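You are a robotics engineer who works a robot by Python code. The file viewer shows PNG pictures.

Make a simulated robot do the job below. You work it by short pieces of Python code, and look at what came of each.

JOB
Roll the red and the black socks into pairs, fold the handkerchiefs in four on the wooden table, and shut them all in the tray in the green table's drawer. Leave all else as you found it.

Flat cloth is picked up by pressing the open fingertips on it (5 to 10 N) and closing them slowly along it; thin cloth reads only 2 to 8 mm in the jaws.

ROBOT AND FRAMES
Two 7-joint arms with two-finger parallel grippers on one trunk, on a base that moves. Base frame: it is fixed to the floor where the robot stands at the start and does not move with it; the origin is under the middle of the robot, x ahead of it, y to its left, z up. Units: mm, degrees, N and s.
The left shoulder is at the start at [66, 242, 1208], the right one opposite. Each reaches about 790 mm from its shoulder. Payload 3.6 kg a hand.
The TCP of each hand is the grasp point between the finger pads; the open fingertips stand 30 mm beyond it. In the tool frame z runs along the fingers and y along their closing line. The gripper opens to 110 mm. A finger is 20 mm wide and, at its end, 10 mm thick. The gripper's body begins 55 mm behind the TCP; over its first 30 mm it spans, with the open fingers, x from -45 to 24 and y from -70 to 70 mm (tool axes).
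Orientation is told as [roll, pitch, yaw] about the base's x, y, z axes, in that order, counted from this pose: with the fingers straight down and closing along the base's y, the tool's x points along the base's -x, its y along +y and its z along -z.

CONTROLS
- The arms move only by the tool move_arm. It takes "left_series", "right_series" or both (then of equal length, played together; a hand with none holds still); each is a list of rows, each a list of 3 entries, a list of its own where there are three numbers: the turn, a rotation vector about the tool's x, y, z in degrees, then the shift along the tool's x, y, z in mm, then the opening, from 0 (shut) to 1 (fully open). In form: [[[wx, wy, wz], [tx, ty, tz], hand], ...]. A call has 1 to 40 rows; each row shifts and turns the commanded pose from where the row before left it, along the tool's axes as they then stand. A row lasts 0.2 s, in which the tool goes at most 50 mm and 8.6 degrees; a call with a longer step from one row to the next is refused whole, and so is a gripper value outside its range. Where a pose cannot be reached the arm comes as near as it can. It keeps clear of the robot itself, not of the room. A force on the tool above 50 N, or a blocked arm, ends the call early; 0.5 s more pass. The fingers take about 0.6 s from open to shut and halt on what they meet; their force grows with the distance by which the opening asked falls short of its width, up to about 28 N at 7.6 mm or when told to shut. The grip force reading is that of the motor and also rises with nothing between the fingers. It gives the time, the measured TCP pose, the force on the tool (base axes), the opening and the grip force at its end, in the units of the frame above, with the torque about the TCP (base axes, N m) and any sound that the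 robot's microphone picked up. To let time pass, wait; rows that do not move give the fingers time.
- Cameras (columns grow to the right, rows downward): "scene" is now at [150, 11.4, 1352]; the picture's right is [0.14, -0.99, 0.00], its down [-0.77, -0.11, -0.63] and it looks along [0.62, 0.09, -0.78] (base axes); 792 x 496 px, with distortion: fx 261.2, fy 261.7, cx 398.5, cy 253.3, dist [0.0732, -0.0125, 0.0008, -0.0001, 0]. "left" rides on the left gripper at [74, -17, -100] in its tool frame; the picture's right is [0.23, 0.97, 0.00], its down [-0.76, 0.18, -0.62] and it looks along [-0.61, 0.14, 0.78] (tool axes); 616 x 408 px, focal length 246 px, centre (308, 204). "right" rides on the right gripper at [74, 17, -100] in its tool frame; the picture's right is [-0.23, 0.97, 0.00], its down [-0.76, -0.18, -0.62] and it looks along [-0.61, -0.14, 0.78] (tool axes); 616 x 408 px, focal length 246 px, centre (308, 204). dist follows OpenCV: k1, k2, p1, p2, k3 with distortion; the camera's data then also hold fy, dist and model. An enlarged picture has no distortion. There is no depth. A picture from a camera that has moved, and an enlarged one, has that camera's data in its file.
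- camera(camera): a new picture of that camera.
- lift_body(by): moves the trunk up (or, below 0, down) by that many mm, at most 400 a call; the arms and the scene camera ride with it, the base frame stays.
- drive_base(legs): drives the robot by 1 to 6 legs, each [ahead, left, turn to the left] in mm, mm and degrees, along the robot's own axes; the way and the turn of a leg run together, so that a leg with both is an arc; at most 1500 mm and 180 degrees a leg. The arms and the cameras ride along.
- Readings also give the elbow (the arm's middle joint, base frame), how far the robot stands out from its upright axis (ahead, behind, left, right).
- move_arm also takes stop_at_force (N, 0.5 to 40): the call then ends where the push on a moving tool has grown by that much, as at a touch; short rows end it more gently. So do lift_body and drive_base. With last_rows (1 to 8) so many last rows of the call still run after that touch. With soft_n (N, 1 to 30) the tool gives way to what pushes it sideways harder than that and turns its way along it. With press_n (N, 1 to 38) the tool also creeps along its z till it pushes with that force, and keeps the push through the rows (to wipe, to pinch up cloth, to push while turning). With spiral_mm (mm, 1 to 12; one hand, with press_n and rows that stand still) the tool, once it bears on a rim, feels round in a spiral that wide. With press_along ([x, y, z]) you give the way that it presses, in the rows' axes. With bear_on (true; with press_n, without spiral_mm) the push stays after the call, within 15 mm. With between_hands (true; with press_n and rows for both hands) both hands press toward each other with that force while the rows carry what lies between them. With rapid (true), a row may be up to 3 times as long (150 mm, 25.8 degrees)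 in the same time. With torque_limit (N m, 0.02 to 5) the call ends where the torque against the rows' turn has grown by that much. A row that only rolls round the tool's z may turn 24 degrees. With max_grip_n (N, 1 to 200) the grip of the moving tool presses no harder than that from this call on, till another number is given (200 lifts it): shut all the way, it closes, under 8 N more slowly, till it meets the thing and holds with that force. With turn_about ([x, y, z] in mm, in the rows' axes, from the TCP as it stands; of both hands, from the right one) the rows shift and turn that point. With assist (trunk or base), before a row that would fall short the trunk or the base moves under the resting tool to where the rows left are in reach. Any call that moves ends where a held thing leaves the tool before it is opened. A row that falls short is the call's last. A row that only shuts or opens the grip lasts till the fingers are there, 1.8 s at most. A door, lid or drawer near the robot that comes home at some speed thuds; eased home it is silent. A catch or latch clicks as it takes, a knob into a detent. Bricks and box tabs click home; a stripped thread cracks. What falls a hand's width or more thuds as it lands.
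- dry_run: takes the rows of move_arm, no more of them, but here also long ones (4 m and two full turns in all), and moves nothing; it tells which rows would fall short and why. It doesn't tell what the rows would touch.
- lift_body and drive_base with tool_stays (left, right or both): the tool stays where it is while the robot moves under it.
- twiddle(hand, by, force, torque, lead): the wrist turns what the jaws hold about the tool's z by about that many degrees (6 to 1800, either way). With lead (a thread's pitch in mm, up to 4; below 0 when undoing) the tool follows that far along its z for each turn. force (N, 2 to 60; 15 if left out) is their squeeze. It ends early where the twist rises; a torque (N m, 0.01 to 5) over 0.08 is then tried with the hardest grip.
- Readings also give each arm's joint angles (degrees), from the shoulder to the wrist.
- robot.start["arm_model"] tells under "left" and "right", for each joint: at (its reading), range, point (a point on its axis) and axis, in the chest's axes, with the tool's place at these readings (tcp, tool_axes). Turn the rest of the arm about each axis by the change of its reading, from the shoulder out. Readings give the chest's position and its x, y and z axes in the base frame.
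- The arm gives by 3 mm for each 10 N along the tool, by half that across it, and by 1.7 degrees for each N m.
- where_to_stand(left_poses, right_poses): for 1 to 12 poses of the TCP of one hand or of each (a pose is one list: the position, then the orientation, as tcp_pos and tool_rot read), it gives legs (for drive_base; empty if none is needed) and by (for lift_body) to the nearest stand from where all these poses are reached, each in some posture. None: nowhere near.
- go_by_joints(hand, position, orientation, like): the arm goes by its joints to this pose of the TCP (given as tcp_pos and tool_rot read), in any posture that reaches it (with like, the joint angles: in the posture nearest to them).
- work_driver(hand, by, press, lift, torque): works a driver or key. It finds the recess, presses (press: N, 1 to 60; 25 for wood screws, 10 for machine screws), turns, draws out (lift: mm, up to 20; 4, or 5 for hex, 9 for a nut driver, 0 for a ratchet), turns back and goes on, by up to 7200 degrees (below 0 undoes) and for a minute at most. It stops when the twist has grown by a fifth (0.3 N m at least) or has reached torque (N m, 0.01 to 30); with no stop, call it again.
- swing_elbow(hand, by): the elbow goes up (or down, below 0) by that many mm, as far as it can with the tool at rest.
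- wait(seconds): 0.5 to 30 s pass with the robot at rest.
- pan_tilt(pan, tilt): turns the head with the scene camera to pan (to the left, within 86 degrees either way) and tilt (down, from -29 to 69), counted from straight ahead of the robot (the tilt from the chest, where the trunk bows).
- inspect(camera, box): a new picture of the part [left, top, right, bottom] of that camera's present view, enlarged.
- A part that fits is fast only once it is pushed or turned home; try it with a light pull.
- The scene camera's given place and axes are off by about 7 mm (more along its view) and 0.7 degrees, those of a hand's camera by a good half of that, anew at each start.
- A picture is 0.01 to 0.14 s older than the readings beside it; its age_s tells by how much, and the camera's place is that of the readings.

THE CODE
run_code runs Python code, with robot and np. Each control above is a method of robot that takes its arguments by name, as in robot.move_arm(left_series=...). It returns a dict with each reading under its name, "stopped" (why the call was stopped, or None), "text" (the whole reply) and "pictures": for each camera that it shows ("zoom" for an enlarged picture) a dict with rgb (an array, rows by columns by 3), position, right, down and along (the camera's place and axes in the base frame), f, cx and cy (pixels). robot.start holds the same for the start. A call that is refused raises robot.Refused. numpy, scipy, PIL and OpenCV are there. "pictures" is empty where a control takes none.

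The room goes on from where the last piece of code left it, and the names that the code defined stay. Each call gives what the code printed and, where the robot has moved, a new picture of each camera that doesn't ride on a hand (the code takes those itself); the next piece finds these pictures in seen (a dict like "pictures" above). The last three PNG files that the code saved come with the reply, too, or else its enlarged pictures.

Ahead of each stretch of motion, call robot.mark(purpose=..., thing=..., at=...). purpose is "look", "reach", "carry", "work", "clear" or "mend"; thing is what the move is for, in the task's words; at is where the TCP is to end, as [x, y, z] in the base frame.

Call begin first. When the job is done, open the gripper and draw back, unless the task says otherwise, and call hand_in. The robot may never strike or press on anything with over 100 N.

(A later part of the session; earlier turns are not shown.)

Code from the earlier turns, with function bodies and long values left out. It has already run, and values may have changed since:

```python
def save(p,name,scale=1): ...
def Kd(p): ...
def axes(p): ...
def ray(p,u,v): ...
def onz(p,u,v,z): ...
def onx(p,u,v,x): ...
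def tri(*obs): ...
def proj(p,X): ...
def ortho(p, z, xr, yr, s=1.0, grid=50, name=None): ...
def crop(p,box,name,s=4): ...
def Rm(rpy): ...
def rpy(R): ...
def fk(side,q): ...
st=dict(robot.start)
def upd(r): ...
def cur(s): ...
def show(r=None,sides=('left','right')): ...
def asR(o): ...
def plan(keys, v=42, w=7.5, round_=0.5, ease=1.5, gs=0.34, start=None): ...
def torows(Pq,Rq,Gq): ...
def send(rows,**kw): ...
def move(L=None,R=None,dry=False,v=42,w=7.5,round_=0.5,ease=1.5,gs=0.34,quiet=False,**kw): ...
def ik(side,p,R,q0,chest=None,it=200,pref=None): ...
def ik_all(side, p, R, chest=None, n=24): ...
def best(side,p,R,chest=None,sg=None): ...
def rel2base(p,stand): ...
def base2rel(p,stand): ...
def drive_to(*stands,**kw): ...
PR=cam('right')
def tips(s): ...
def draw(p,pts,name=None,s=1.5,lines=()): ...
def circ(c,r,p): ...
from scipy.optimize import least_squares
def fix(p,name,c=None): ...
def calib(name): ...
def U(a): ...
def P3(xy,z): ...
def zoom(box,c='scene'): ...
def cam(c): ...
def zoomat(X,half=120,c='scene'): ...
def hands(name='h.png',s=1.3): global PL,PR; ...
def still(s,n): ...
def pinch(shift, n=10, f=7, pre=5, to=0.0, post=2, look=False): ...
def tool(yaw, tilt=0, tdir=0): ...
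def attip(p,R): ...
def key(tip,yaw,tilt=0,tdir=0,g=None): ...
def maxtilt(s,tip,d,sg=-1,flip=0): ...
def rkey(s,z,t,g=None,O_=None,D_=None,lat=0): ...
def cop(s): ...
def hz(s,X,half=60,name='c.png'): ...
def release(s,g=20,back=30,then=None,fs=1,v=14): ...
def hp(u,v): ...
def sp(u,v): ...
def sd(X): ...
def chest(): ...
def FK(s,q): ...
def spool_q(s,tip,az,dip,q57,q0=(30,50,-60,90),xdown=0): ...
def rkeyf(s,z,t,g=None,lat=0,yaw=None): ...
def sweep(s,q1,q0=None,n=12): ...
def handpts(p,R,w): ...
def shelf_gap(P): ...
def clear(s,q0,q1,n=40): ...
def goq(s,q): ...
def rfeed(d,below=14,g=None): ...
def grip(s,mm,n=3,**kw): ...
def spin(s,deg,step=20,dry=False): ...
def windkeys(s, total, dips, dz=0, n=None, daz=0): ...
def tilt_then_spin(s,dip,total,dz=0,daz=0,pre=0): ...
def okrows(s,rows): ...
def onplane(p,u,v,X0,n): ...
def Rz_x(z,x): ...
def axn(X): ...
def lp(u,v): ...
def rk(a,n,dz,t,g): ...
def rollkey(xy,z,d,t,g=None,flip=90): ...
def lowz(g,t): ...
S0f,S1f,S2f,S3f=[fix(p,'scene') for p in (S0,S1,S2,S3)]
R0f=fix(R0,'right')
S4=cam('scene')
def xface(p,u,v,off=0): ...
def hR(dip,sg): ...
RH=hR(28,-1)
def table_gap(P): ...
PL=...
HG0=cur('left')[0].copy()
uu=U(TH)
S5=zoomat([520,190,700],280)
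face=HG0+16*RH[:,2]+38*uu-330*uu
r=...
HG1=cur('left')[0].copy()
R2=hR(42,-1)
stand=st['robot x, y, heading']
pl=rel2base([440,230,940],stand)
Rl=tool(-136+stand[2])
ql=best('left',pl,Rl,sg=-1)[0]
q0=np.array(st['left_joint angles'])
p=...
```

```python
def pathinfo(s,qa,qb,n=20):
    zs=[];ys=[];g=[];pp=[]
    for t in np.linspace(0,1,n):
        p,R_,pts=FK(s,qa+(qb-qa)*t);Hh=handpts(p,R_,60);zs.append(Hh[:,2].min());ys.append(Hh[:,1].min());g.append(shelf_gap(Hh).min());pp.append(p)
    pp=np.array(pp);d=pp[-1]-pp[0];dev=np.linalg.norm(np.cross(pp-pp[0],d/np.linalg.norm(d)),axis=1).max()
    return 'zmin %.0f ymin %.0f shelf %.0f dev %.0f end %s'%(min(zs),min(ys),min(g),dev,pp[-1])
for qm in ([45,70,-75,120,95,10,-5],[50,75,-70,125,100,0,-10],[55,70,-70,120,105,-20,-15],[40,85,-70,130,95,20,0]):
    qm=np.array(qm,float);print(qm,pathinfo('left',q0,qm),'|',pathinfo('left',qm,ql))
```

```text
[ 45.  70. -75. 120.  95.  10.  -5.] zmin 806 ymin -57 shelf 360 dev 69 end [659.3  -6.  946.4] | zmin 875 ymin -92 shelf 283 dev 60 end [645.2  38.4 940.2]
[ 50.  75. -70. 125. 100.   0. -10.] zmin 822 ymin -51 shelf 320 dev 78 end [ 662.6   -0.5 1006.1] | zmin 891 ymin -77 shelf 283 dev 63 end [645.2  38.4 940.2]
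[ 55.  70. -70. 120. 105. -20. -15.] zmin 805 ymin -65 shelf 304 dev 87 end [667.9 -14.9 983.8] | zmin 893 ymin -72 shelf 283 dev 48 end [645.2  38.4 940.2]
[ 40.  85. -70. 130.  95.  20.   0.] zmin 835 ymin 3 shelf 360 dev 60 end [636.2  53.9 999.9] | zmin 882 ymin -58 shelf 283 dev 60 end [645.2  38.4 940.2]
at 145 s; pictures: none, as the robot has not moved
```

```python
robot.mark(purpose='reach',thing='red socks',at=[770,-560,940])
goq('left',np.array([45,80,-70,128,97,10,-5.]));goq('left',ql)
drive_to((235,-620,-3),(312,-755,-5))
r=upd(robot.pan_tilt(pan=0,tilt=47))
S6=cam('scene');hands()
```

```text
L [647.8, 23.5, 1004.0] [-68.3, -55.1, 26.4] F [-0.3, -0.9, -0.2] w 59.0 g 0.0 q [40, 80, -65, 128, 99, 9, -6] el [325, 346, 1147]
t 147.6 stopped None []
L [644.9, 38.6, 939.6] [-0.1, 0.1, -135.6] F [0.2, 0.0, -0.5] w 59.0 g 0.0 q [73, 51, -75, 113, 112, -113, -40] el [472, 271, 1126]
t 150.5 stopped None []
L [769.2, -562.9, 939.6] [-0.1, 0.0, -141.1] F [0.1, 0.1, -0.2] w 59.0 g 0.1 q [73, 51, -75, 113, 112, -113, -39] el [620, -314, 1126]
R [680.8, -909.5, 930.2] [-5.0, 0.1, 137.5] F [0.1, 0.0, 0.0] w 90.0 g 0.0 q [54, 33, -60, 124, 109, -135, -18] el [551, -1170, 1031]
t 154.8 stopped None []
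[312.6, -753.1, -5.2] [357.8, -760.0, 1209.9]
at 156 s; pictures: scene, h.png
```

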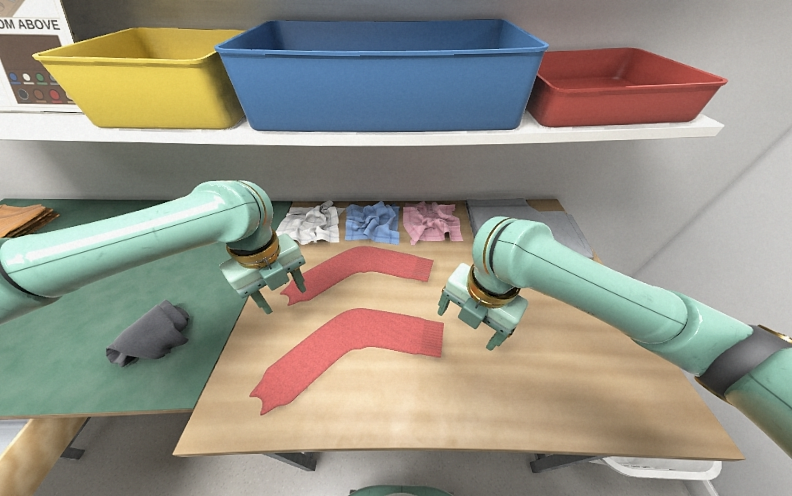

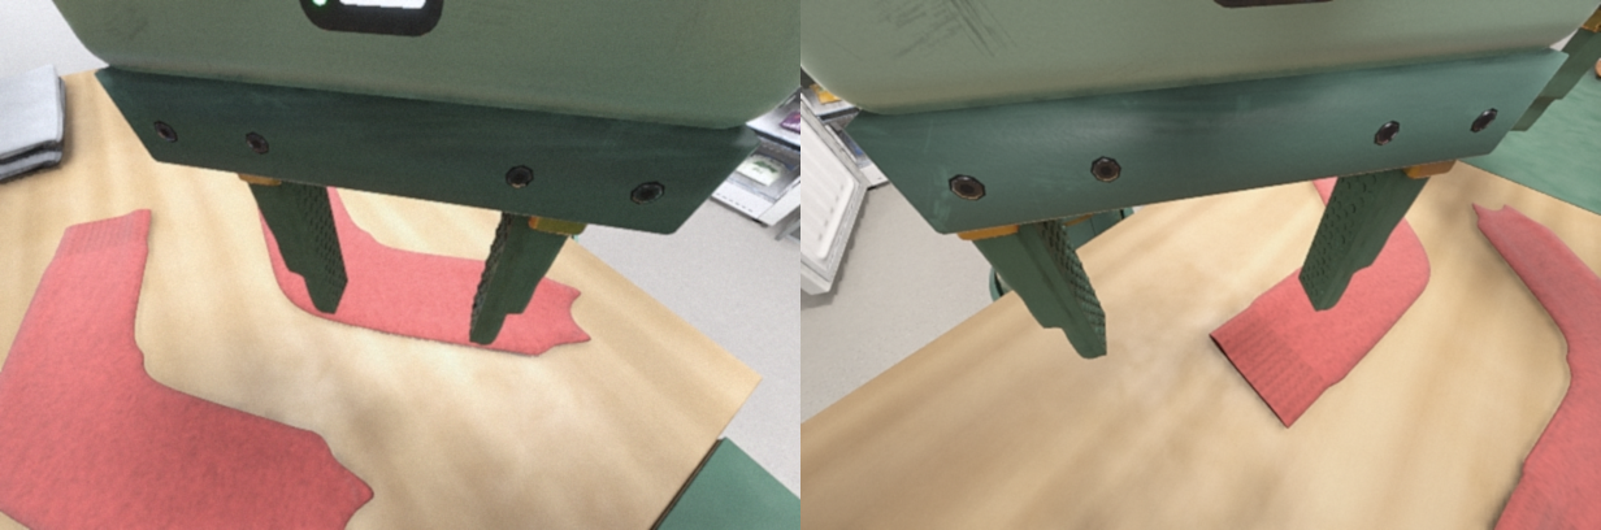

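```python
Z=zoom([235,235,485,425]);ortho(Z,803,(560,1040),(-950,-460),2.0,50,'a.png')
Zk=zoom([265,185,475,255]);save(Zk,'b.png',1.7)
print('shelf right',tri((S6,723,126),(S2f,555,72)),tri((S6,716,135),(S2f,552,79)))
print('shelf line',[onz(S6,u,v,1136) for u,v in ((200,143),(400,143),(600,139))])
print('table edge',onz(S6,173,454,800.5),onz(S6,744,459,800.5),'trunk front',[onz(S6,397,486,z) for z in (700,800,900,1000)])
print('D toe tip', tri((S6,262,415),(PL,615-580/1.3,407-291/1.3)), tri((S6,249,397),(PL,615-591/1.3,407-341/1.3)),'cuff',tri((S6,444,323),(PR,615-(1287-801)/1.3,407-428/1.3)))
```

```text
shelf right (array([  891.5, -1347.1,  1149.8]), [1.6, 1.6]) (array([  919.6, -1389.1,  1118.9]), [3.2, 3.2])
shelf line [array([ 960.1, -450.9, 1136. ]), array([ 940.1, -806.1, 1136. ]), array([  908.2, -1160.9,  1136. ])]
table edge [ 559.5 -398.8  800.5] [  483.6 -1313.9   800.5] trunk front [array([ 487.3, -760.8,  700. ]), array([ 483.1, -761.4,  800. ]), array([ 479., -762.,  900.]), array([ 474.8, -762.6, 1000. ])]
D toe tip (array([ 597.6, -527.4,  804.4]), [0.0, 0.0]) (array([ 630.4, -495. ,  802.2]), [0.8, 0.8]) cuff (array([ 746.1, -891.1,  798.8]), [0.6, 0.6])
at 156 s; pictures: a.png, b.png
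```

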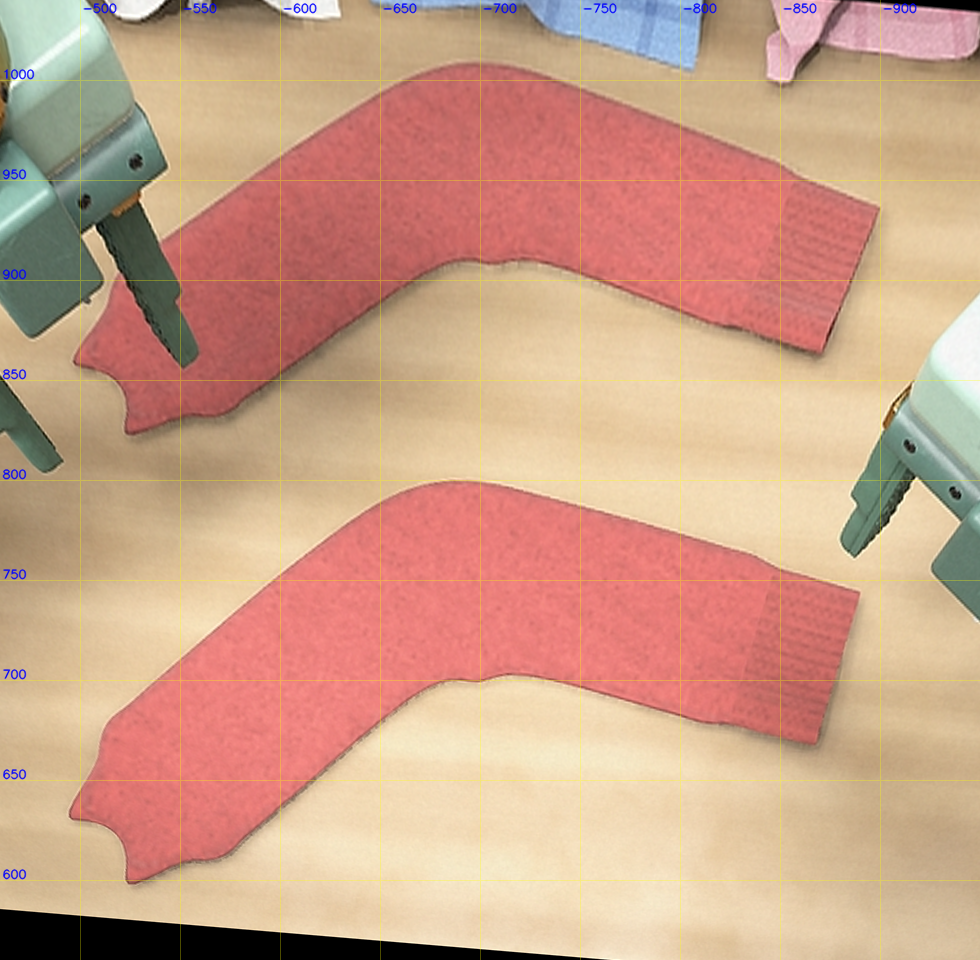

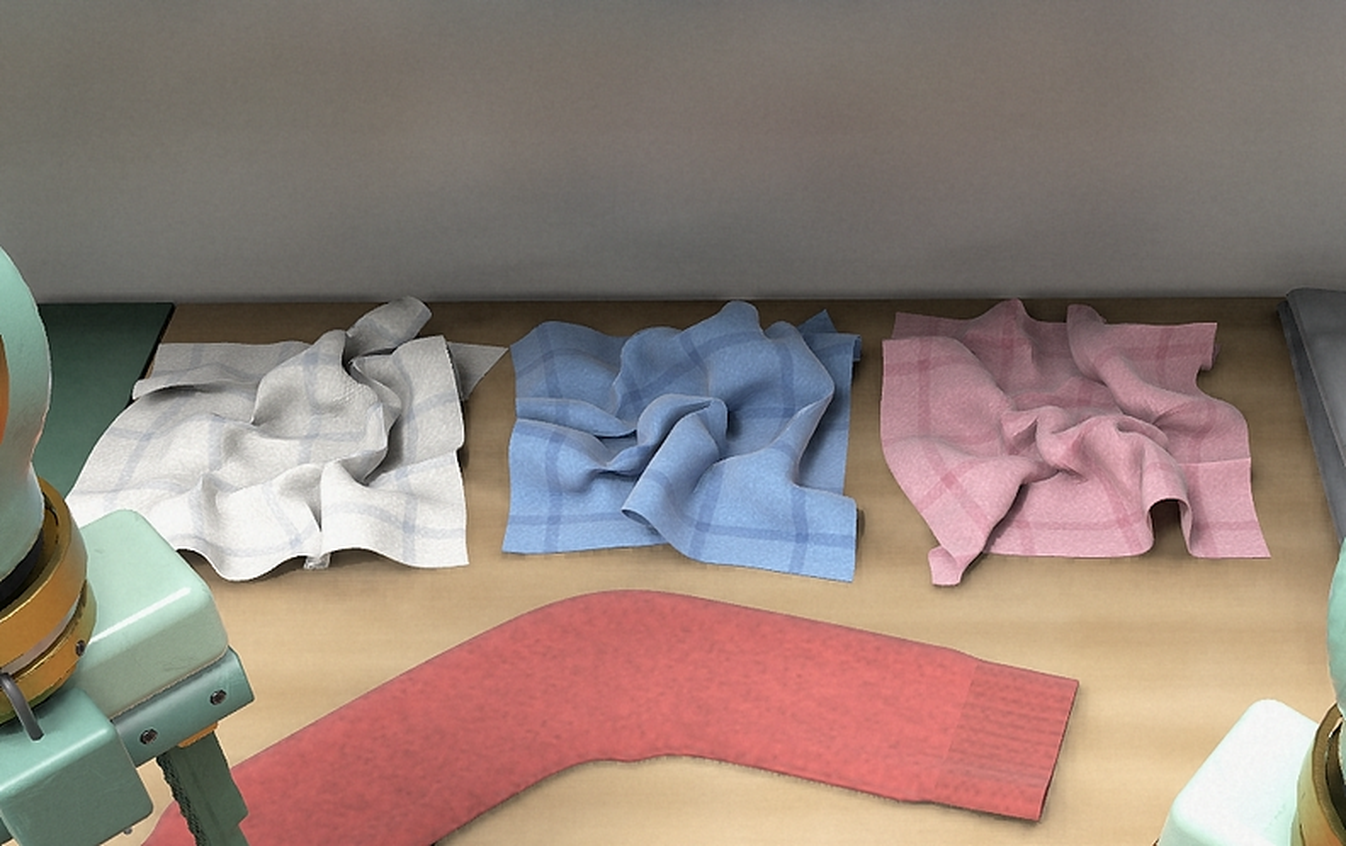

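```python
robot.mark(purpose='reach',thing='far red sock',at=[872,-550,846])
r=upd(robot.lift_body(by=-70));show(r);print(st['chest position'],st['chest axes'],st['stands out'],st['trunk travel left (down, up)'])
gl=P3((848,-516),0)+42*U(-55);gr=P3((899.5,-885),0)+40*U(69)
L=[(P3(gl,858)-[30,0,0],[0,0,-144],56),(P3(gl,845),[0,0,-145],56)];R=[(P3(gr,858)-[60,10,0],[0,0,154],62),(P3(gr,845),[0,0,159],56)]
move(L,R,dry=True)
print(best('right',P3(gr+25*U(69),832),[0,0,159],sg=-1))
```

```text
L [767.8, -561.9, 870.8] [0.0, 0.1, -141.0] F [0.2, 0.5, -0.1] w 59.0 g 0.2 q [79, 54, -79, 119, 111, -110, -37] el [635, -305, 1066]
R [679.1, -908.5, 860.9] [-5.2, 0.4, 137.4] F [-0.1, 0.0, -0.1] w 90.0 g 0.1 q [80, 40, -86, 129, 102, -107, -21] el [602, -1202, 1047]
t 157.5 stopped None []
[379.3, -761.4, 1140.9] [[0.9775, -0.0895, -0.1912], [0.0912, 0.9958, 0.0001], [0.1904, -0.0175, 0.9815]] [500.0, 330.0, 540.0, 480.0] [-253.0, 510.0]
8 rows: every row is in reach
None
at 158 s; pictures: scene
```

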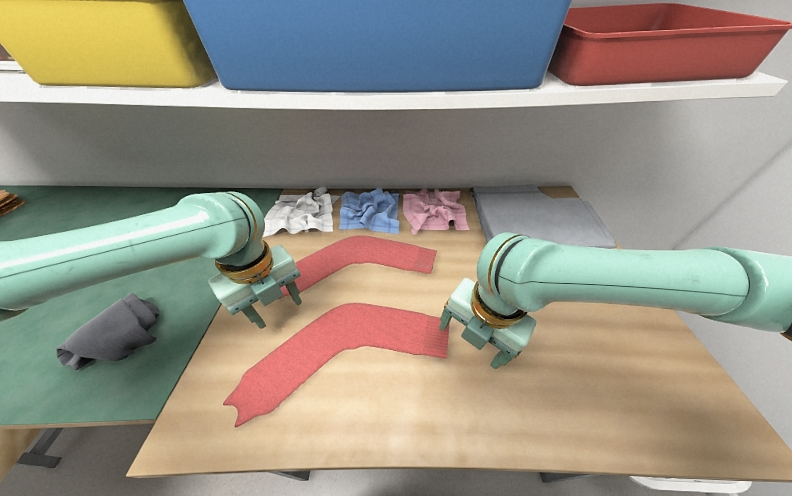

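```python
robot.mark(purpose='reach',thing='far red sock',at=P3(gl,832).tolist())
move(L,R)
hands('b.png')
pinch({'left':24,'right':-24},n=9,f=7,pre=6)
hands()
save(zoomat([900,-700,810],170),'a.png',1.5)
```

```text
L [872.8, -551.0, 843.5] [0.0, 0.0, -145.0] F [0.0, 0.3, -0.3] w 56.0 g 0.1 q [78, 44, -74, 91, 108, -108, -60] el [666, -348, 1047]
R [914.7, -847.4, 843.7] [0.1, -0.2, 159.2] F [-0.3, 0.2, 0.0] w 57.0 g 0.0 q [84, 2, -76, 50, 103, -108, -84] el [679, -1014, 1052]
t 159.7 stopped None ["left joints allow a turn about the tool's z of: [120.0, -240.0]", "right joints allow a turn about the tool's z of: [260.0, -90.0]"]
L [872.9, -550.6, 834.5] [0.4, 0.2, -144.9] F [0.6, 0.9, 7.2] w 56.0 g 0.1 q [76, 44, -74, 90, 106, -106, -62] el [664, -349, 1042]
R [914.8, -847.2, 833.7] [0.2, 0.0, 159.2] F [1.7, -0.5, 7.6] w 54.0 g 0.9 q [83, 1, -76, 48, 102, -106, -86] el [677, -1010, 1048]
t 161.0 stopped None ["left joints allow a turn about the tool's z of: [110.0, -240.0]", "right joints allow a turn about the tool's z of: [260.0, -80.0]"]
L [886.1, -571.1, 834.4] [0.1, 0.0, -145.1] F [-0.7, 1.0, 6.1] w 4.2 g 28.1 q [78, 39, -75, 85, 106, -107, -62] el [678, -370, 1041]
R [923.0, -825.4, 833.9] [0.3, 0.1, 159.3] F [-0.7, -2.3, 8.5] w 4.0 g 27.1 q [84, -5, -76, 38, 100, -104, -90] el [678, -974, 1054]
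t 163.4 stopped None ["left joints allow a turn about the tool's z of: [110.0, -240.0]", "right joints allow a turn about the tool's z of: [260.0, -80.0]"]
at 164 s; pictures: scene, b.png, h.png, a.png
```

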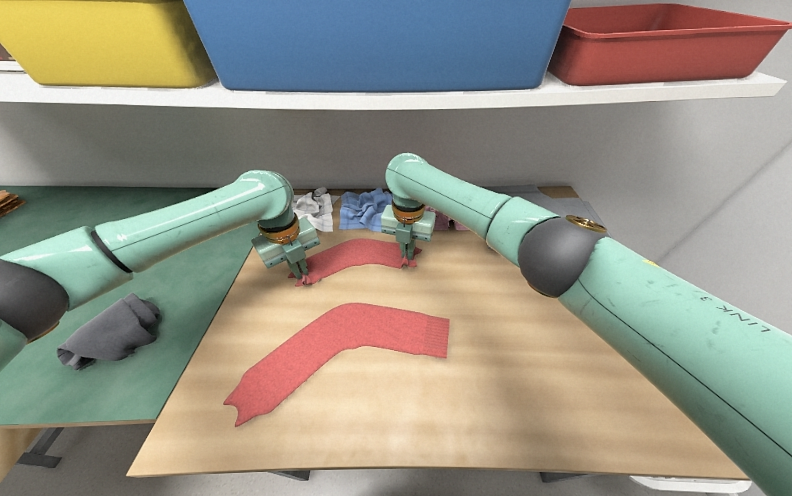

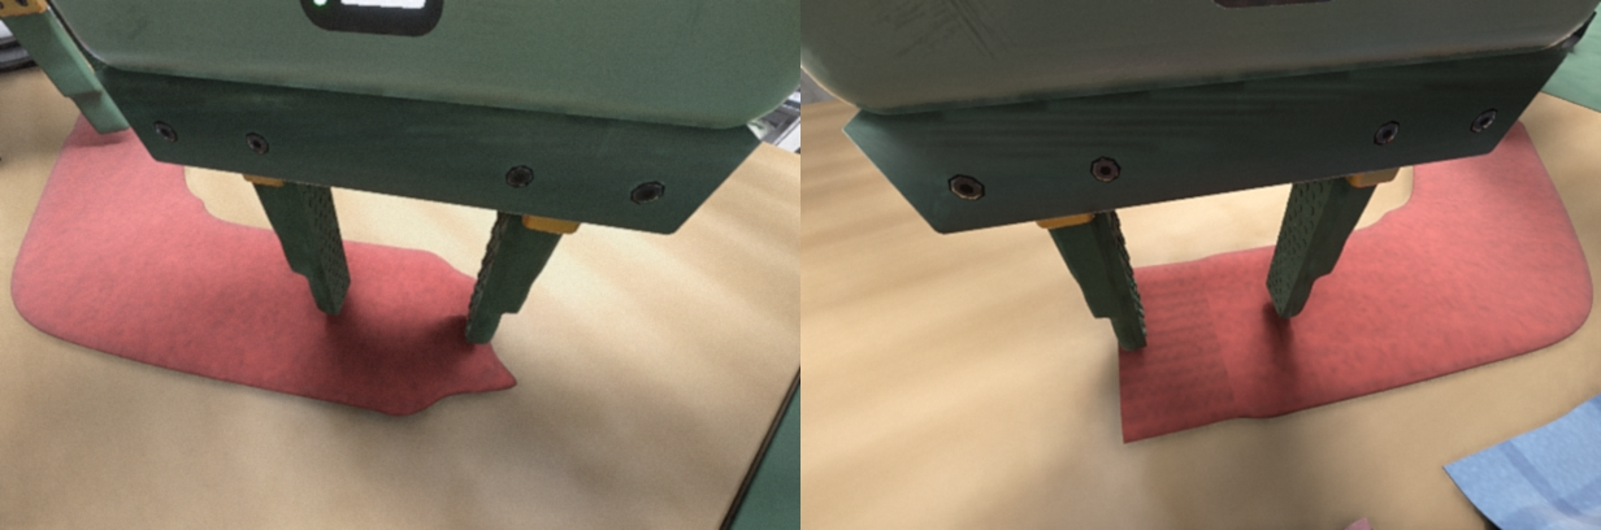

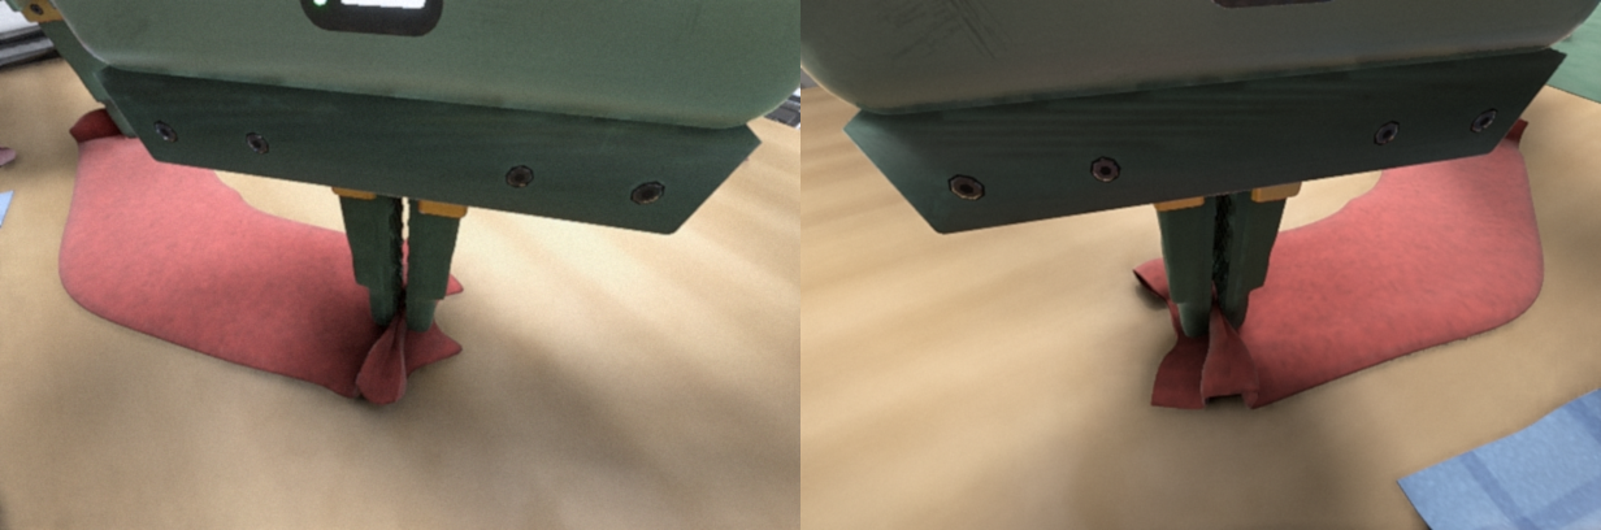

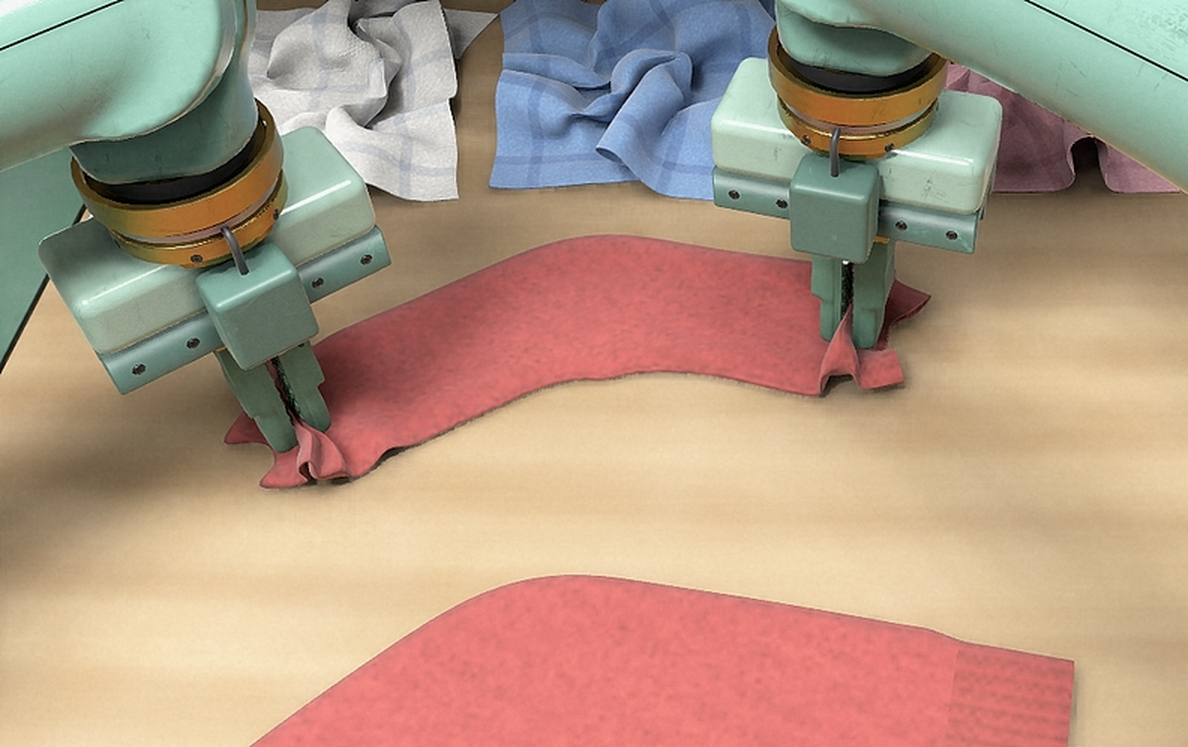

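```python
nn=U(13);tl=np.array([664.7,-568,0])-6*nn;tr=np.array([724.1,-816,0])-6*nn
L=[key([858,-571,825],-144.5,3),key([810,-560,862],-143,5),key(tl+90*nn+[0,0,888],-139.9,4),key(tl+45*nn+[0,0,850],-139.9,2),key(tl+[0,0,810],-139.9)]
R=[key([897,-824,825],160,6),key([856,-812,862],161.5,10),key(tr+90*nn+[0,0,888],164.4,6),key(tr+45*nn+[0,0,850],164.4,3),key(tr+[0,0,810],164.4)]
print([int(shelf_gap(k[0]-190*k[1][:,2])-55) for k in R])
move(L,R,dry=True,v=22)
robot.mark(purpose='carry',thing='far red sock',at=P3(tl,840).tolist())
move(L,R,v=[22,22,22,20,18])
hands()
save(zoomat([710,-700,810],170),'a.png',1.5)
```

```text
[48, 68, 93, 134, 178]
15 rows: every row is in reach
L [660.0, -568.8, 837.8] [-0.3, 0.0, -140.1] F [0.7, 0.0, 0.7] w 4.2 g 28.3 q [72, 59, -85, 139, 100, -107, -21] el [607, -286, 1049]
R [719.1, -815.9, 838.4] [-0.3, -0.5, 164.2] F [0.1, 0.3, 0.4] w 4.0 g 27.1 q [81, 18, -88, 107, 107, -111, -46] el [657, -1100, 1033]
t 168.7 stopped None ["left joints allow a turn about the tool's z of: [150.0, -190.0]", "right joints allow a turn about the tool's z of: [250.0, -130.0]"]
at 169 s; pictures: scene, h.png, a.png
```

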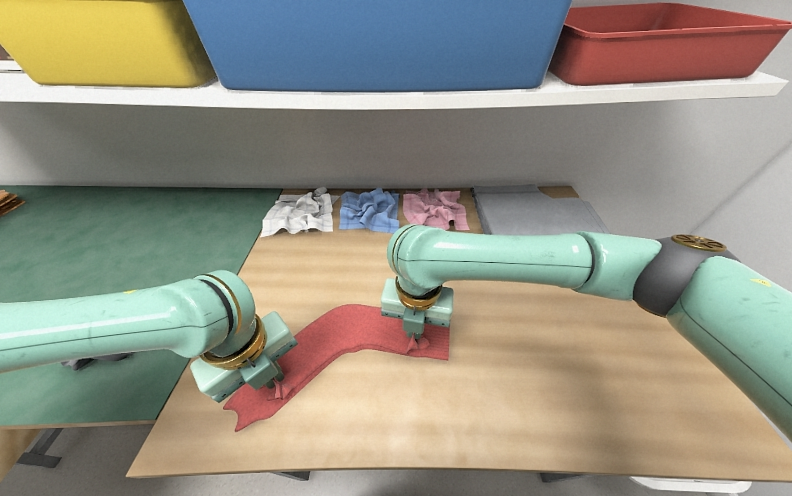

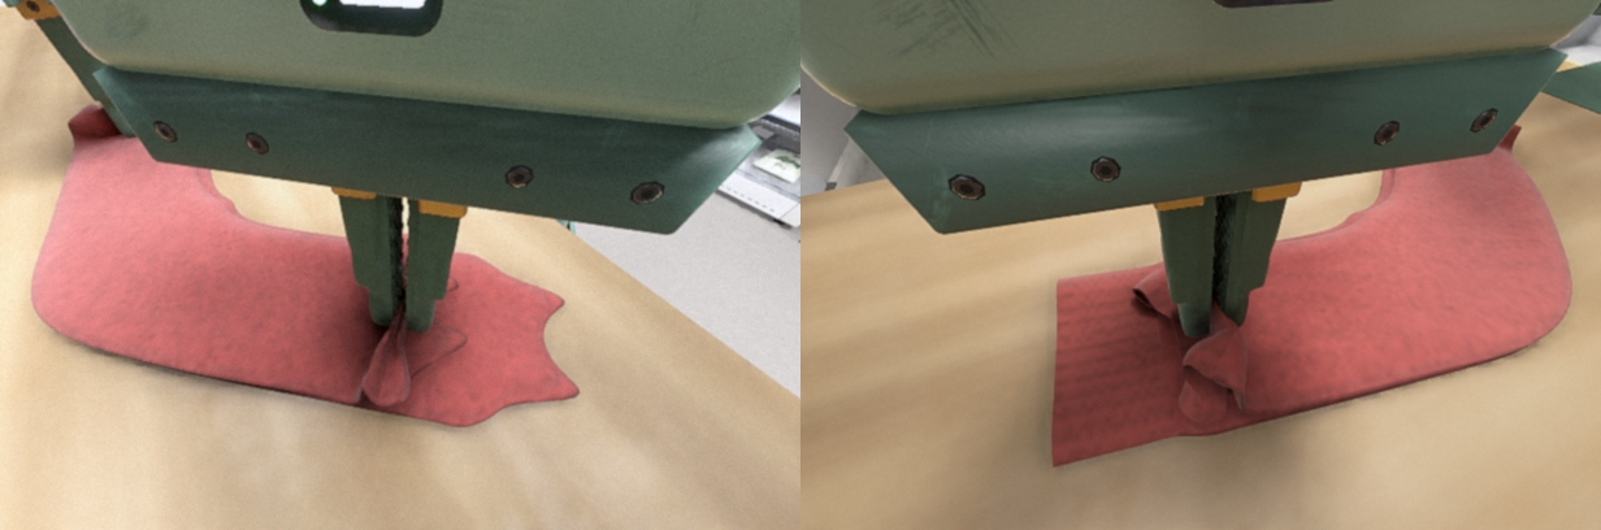

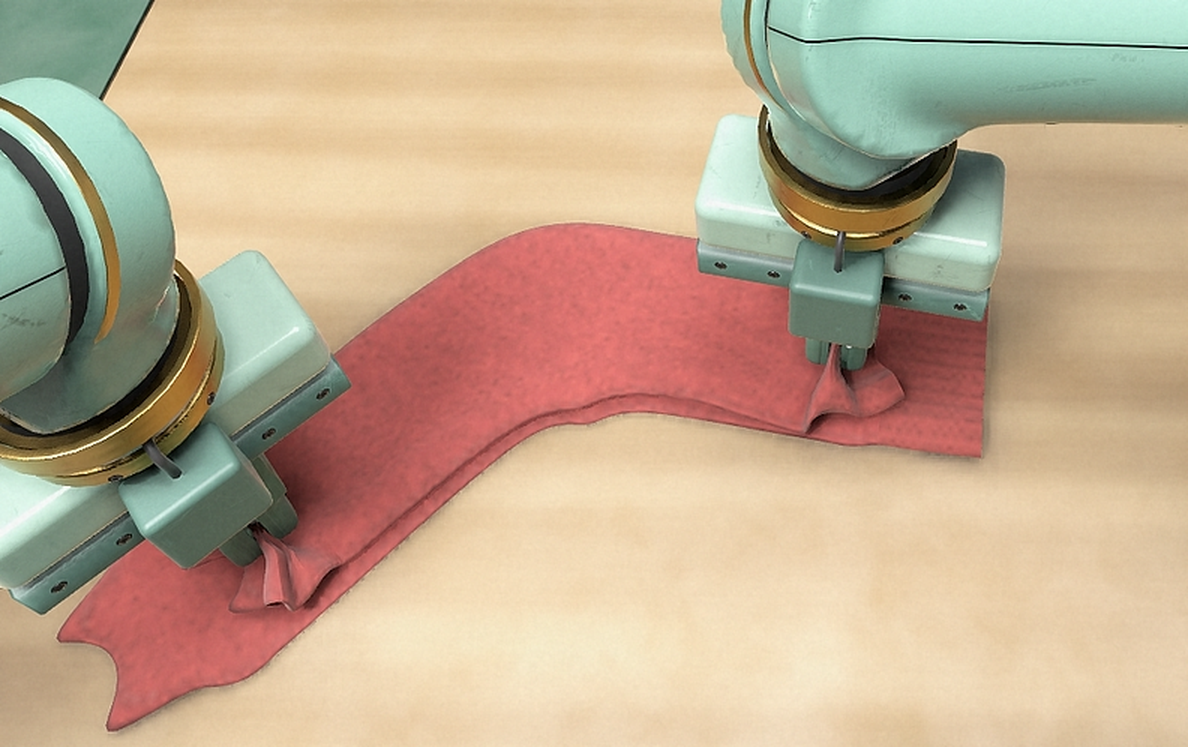

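```python
O=np.array([622,-515,0.]);D=-49.5
def lk(s,z,t,g=None,lat=0):
    R_=tool(D-90,t,D+180);return (attip(O+s*U(D)+lat*U(D+90)+[0,0,z],R_),R_,g)
pR,RR=cur('right');out=RR[:,1]
L=[lk(56,809,0,28,-6),lk(44,810,-2,56,-4),lk(44,817,-3,62,6),lk(45,812,-3,62,17)]
R=[(pR+10*out-[0,0,1.5],RR,24),(pR+25*out-[0,0,2],RR,54),(pR+28*out+[0,0,20],RR,60),(pR+28*out+[0,0,45],RR,66)]
move(L,R,dry=True,v=10,gs=0.13)
robot.mark(purpose='reach',thing='toes of the red socks',at=L[-1][0].tolist())
move(L,R,v=[8,8,12,12],gs=0.13,round_=0.3)
r=send({'left':still('left',5)},press_n=7);show(r,('left',));print(cop('left'))
hands()
save(zoomat([710,-700,810],170),'a.png',1.5)
```

```text
11 rows: every row is in reach
L [662.7, -536.9, 841.5] [3.2, 0.0, -139.3] F [0.1, 0.0, 0.1] w 62.0 g 0.0 q [69, 68, -82, 141, 95, -100, -31] el [568, -255, 1066]
R [711.2, -843.2, 882.9] [-0.5, -0.4, 164.2] F [0.1, 0.2, -0.2] w 65.2 g 0.1 q [87, 24, -87, 114, 114, -112, -43] el [656, -1129, 1068]
t 171.2 stopped None ["left joints allow a turn about the tool's z of: [140.0, -200.0]", "right joints allow a turn about the tool's z of: [260.0, -150.0]"]
L [662.6, -537.7, 834.9] [3.0, 0.0, -139.3] F [-0.3, 0.5, 7.0] w 62.0 g 0.0 q [68, 68, -82, 140, 94, -99, -31] el [569, -257, 1062]
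t 172.3 stopped None ["left joints allow a turn about the tool's z of: [140.0, -200.0]"]
cop along tool y -32, x -8
at 172 s; pictures: scene, h.png, a.png
```

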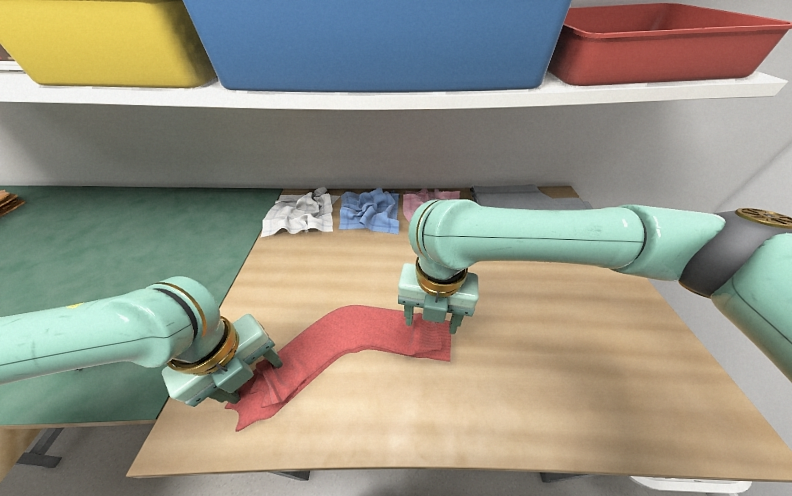

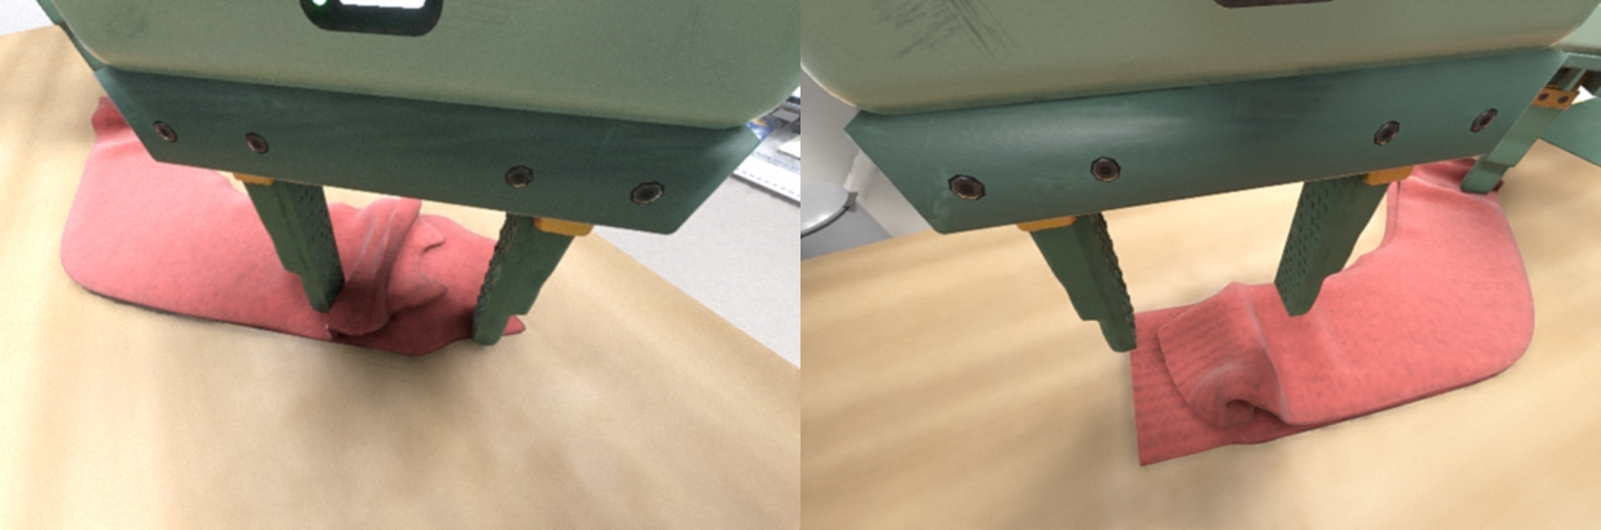

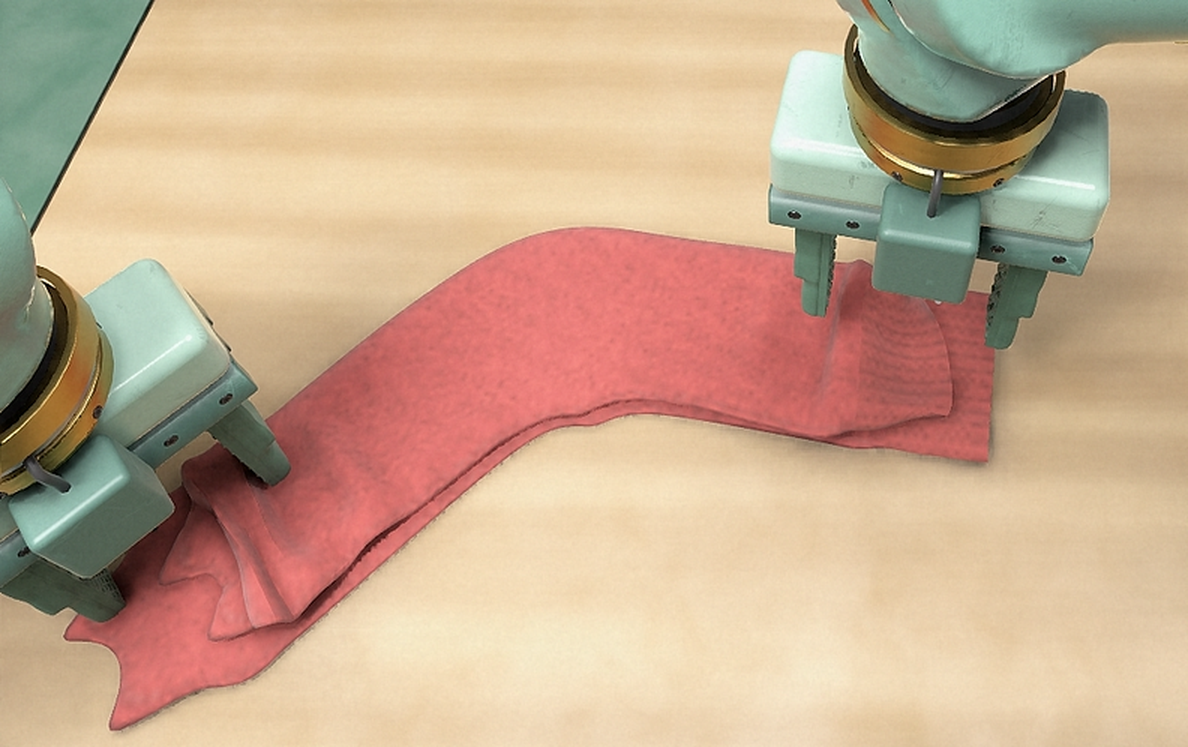

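```python
robot.mark(purpose='reach',thing='toes of the red socks',at=lk(72,805,-3,0,17)[0].tolist())
pinch({'left':27},pre=0,n=9)
hz('left',cur('left')[0]-[0,0,20],60);save(zoomat([670,-570,815],90),'a.png',1.3)
def spool_q2(s,tip,dip,q57,q0=(50,49,-75,120)):
    def res(q):
        p,R,_=FK(s,list(q)+[q57[0],0,q57[1]]);z=R[:,2]
        return np.r_[(p+30*z-tip)*.1,(np.degrees(np.arcsin(-z[2]))-dip)]
    r=least_squares(res,q0);q=np.r_[r.x,q57[0],0,q57[1]];p,R,pts=FK(s,q)
    print(q.round(),'tip',p+30*R[:,2],'az %.0f dip %.0f'%(np.degrees(np.arctan2(R[1,2],R[0,2])),np.degrees(np.arcsin(-R[2,2]))),'x',R[:,0].round(2).tolist(),'elbow',pts[3]);return q
for tip in ([750,-770,980],[770,-770,960],[770,-740,960],[770,-760,1000]): spool_q2('right',np.array(tip),0,(-160,-168))
```

```text
L [679.7, -557.6, 834.7] [3.4, 0.1, -139.4] F [-0.9, 1.9, 6.9] w 8.0 g 8.3 q [70, 63, -82, 137, 95, -101, -29] el [591, -273, 1053]
t 174.7 stopped None ["left joints allow a turn about the tool's z of: [140.0, -200.0]"]
[  61.   48.  -77.  124. -160.    0. -168.] tip [ 750. -770.  980.] az 68 dip 0 x [0.42, -0.17, -0.89] elbow [  537.5 -1232.1   995.2]
[  57.   45.  -74.  120. -160.    0. -168.] tip [ 770. -770.  960.] az 65 dip 0 x [0.36, -0.17, -0.92] elbow [  535.2 -1221.1   976.5]
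[  61.   41.  -78.  117. -160.    0. -168.] tip [ 770. -740.  960.] az 68 dip 0 x [0.38, -0.15, -0.91] elbow [  558.  -1202.2   976.2]
[  68.   46.  -80.  122. -160.    0. -168.] tip [ 770. -760. 1000.] az 69 dip 0 x [0.49, -0.19, -0.85] elbow [  561.7 -1224.   1012.9]
at 175 s; pictures: scene, c.png, a.png
```

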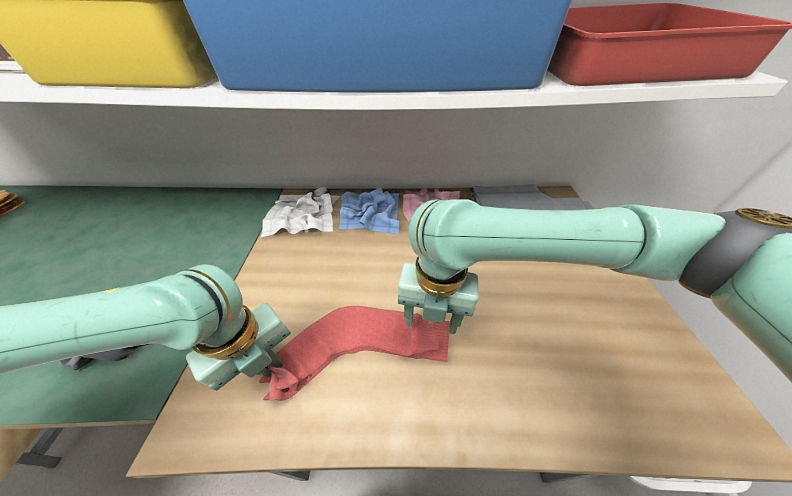

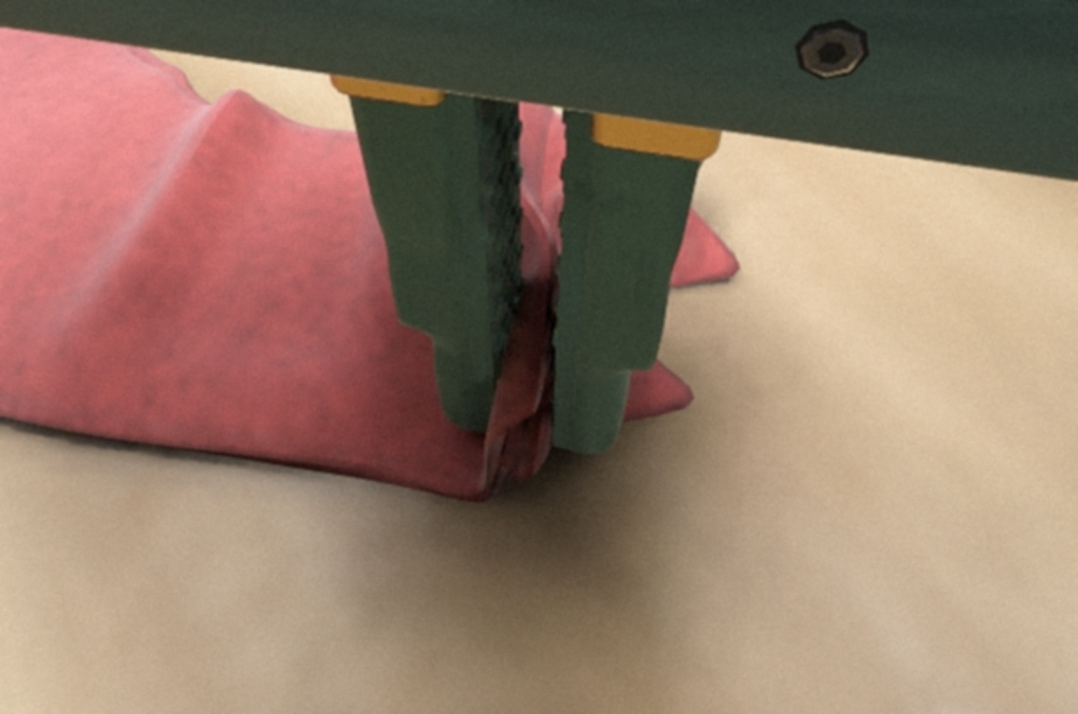

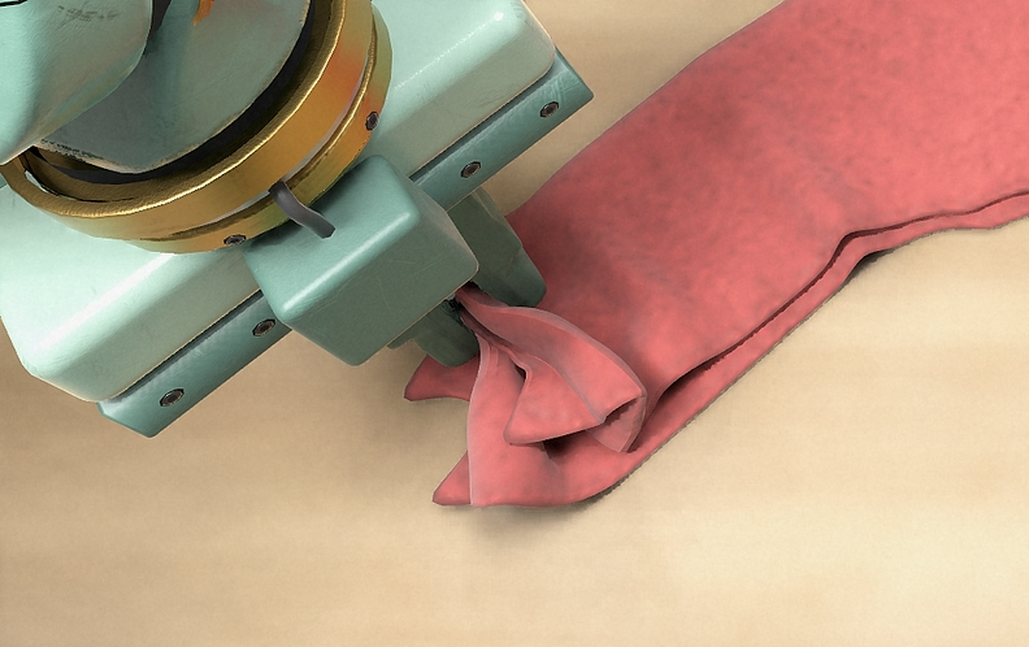

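```python
qs0=spool_q2('right',np.array([762,-765,990]),0,(-160,-168))
q0=np.array(st['right_joint angles'])
for q5,q7 in ((40,-100),(0,-120),(-20,-140),(-40,-150),(-60,-160)):
    q=qs0.copy();q[4]=q5;q[6]=q7;print(q5,pathinfo('right',q0,q),'|',pathinfo('right',q,qs0))
print(pathinfo('right',q0,qs0))
```

```text
[  65.   47.  -79.  123. -160.    0. -168.] tip [ 762. -765.  990.] az 68 dip 0 x [0.46, -0.18, -0.87] elbow [  550.7 -1227.7  1004. ]
40 zmin 832 ymin -922 shelf 149 dev 57 end [ 750.9 -792.9  990.2] | zmin 889 ymin -922 shelf 154 dev 0 end [ 750.9 -792.9  990. ]
0 zmin 834 ymin -920 shelf 133 dev 75 end [ 750.8 -792.8  990.1] | zmin 889 ymin -917 shelf 159 dev 0 end [ 750.9 -792.9  990. ]
-20 zmin 837 ymin -923 shelf 123 dev 87 end [ 750.9 -792.9  990. ] | zmin 889 ymin -917 shelf 159 dev 0 end [ 750.9 -792.9  990. ]
-40 zmin 839 ymin -929 shelf 115 dev 97 end [ 750.9 -792.9  990. ] | zmin 889 ymin -917 shelf 159 dev 0 end [ 750.9 -792.9  990. ]
-60 zmin 842 ymin -933 shelf 109 dev 106 end [ 750.9 -792.9  990. ] | zmin 889 ymin -917 shelf 159 dev 0 end [ 750.9 -792.9  990. ]
zmin 847 ymin -942 shelf 36 dev 133 end [ 750.9 -792.9  990. ]
at 175 s; pictures: none, as the robot has not moved
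```

```python
ym=max(handpts(*FK('right',q0+(qs0-q0)*t)[:2],66)[:,1].max() for t in np.linspace(0,1,30));print(ym)
assert ym<-700
robot.mark(purpose='reach',thing='toes of the red socks',at=FK('right',qs0)[0].tolist())
goq('right',qs0)
pS,RS=cur('right');tipS=pS+30*RS[:,2];ax=RS[:,2].copy()
nrm=np.cross(ax,[0,0,1.]);nrm/=np.linalg.norm(nrm);up=np.cross(nrm,ax)
zr=-up*np.cos(np.radians(18))+nrm*np.sin(np.radians(18));RF=Rz_x(zr,ax);print(nrm.round(2).tolist(),rpy(RF))
def feed(d,below=13,n=0): return (tipS+d*ax+zr*below-30*zr+n*nrm,RF,None)
p,R_=cur('left')
K=[(p+[22,-25,50],tool(-135,6,-30),None),(feed(95)[0]-[20,-10,50],tool(-120,14,-25),None),feed(85)]
r=move(L=K,dry=True,v=30)
if 'every' in r['text']:
    robot.mark(purpose='carry',thing='red socks',at=feed(18)[0].tolist())
    move(L=K,R=[(None,None,72),(None,None,76),(None,None,80)],v=30)
    hands();save(zoomat(tipS+40*ax-[0,0,60],140),'a.png',1.5)
```

```text
-735.8943301251005
R [751.8, -792.4, 989.7] [-90.2, -60.6, 158.7] F [-0.2, 0.5, 0.0] w 65.2 g 0.1 q [65, 47, -79, 123, -155, 0, -173] el [552, -1227, 1004]
t 180.4 stopped None []
[0.93, -0.37, 0.0] [  18.     0.1 -111.5]
10 rows: every row is in reach
L [790.4, -684.1, 1003.8] [17.5, 0.2, -111.6] F [0.5, -0.1, -0.2] w 7.5 g 6.4 q [100, 38, -80, 121, 115, -112, 12] el [701, -380, 1138]
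R [751.3, -793.0, 989.3] [-90.2, -60.7, 158.6] F [-0.2, 0.4, 0.1] w 79.2 g 0.0 q [65, 47, -79, 123, -155, 0, -173] el [551, -1228, 1004]
t 182.9 stopped None ["left joints allow a turn about the tool's z of: [210.0, -170.0]", "right joints allow a turn about the tool's z of: [360.0, 0.0]"]
at 183 s; pictures: scene, h.png, a.png
```

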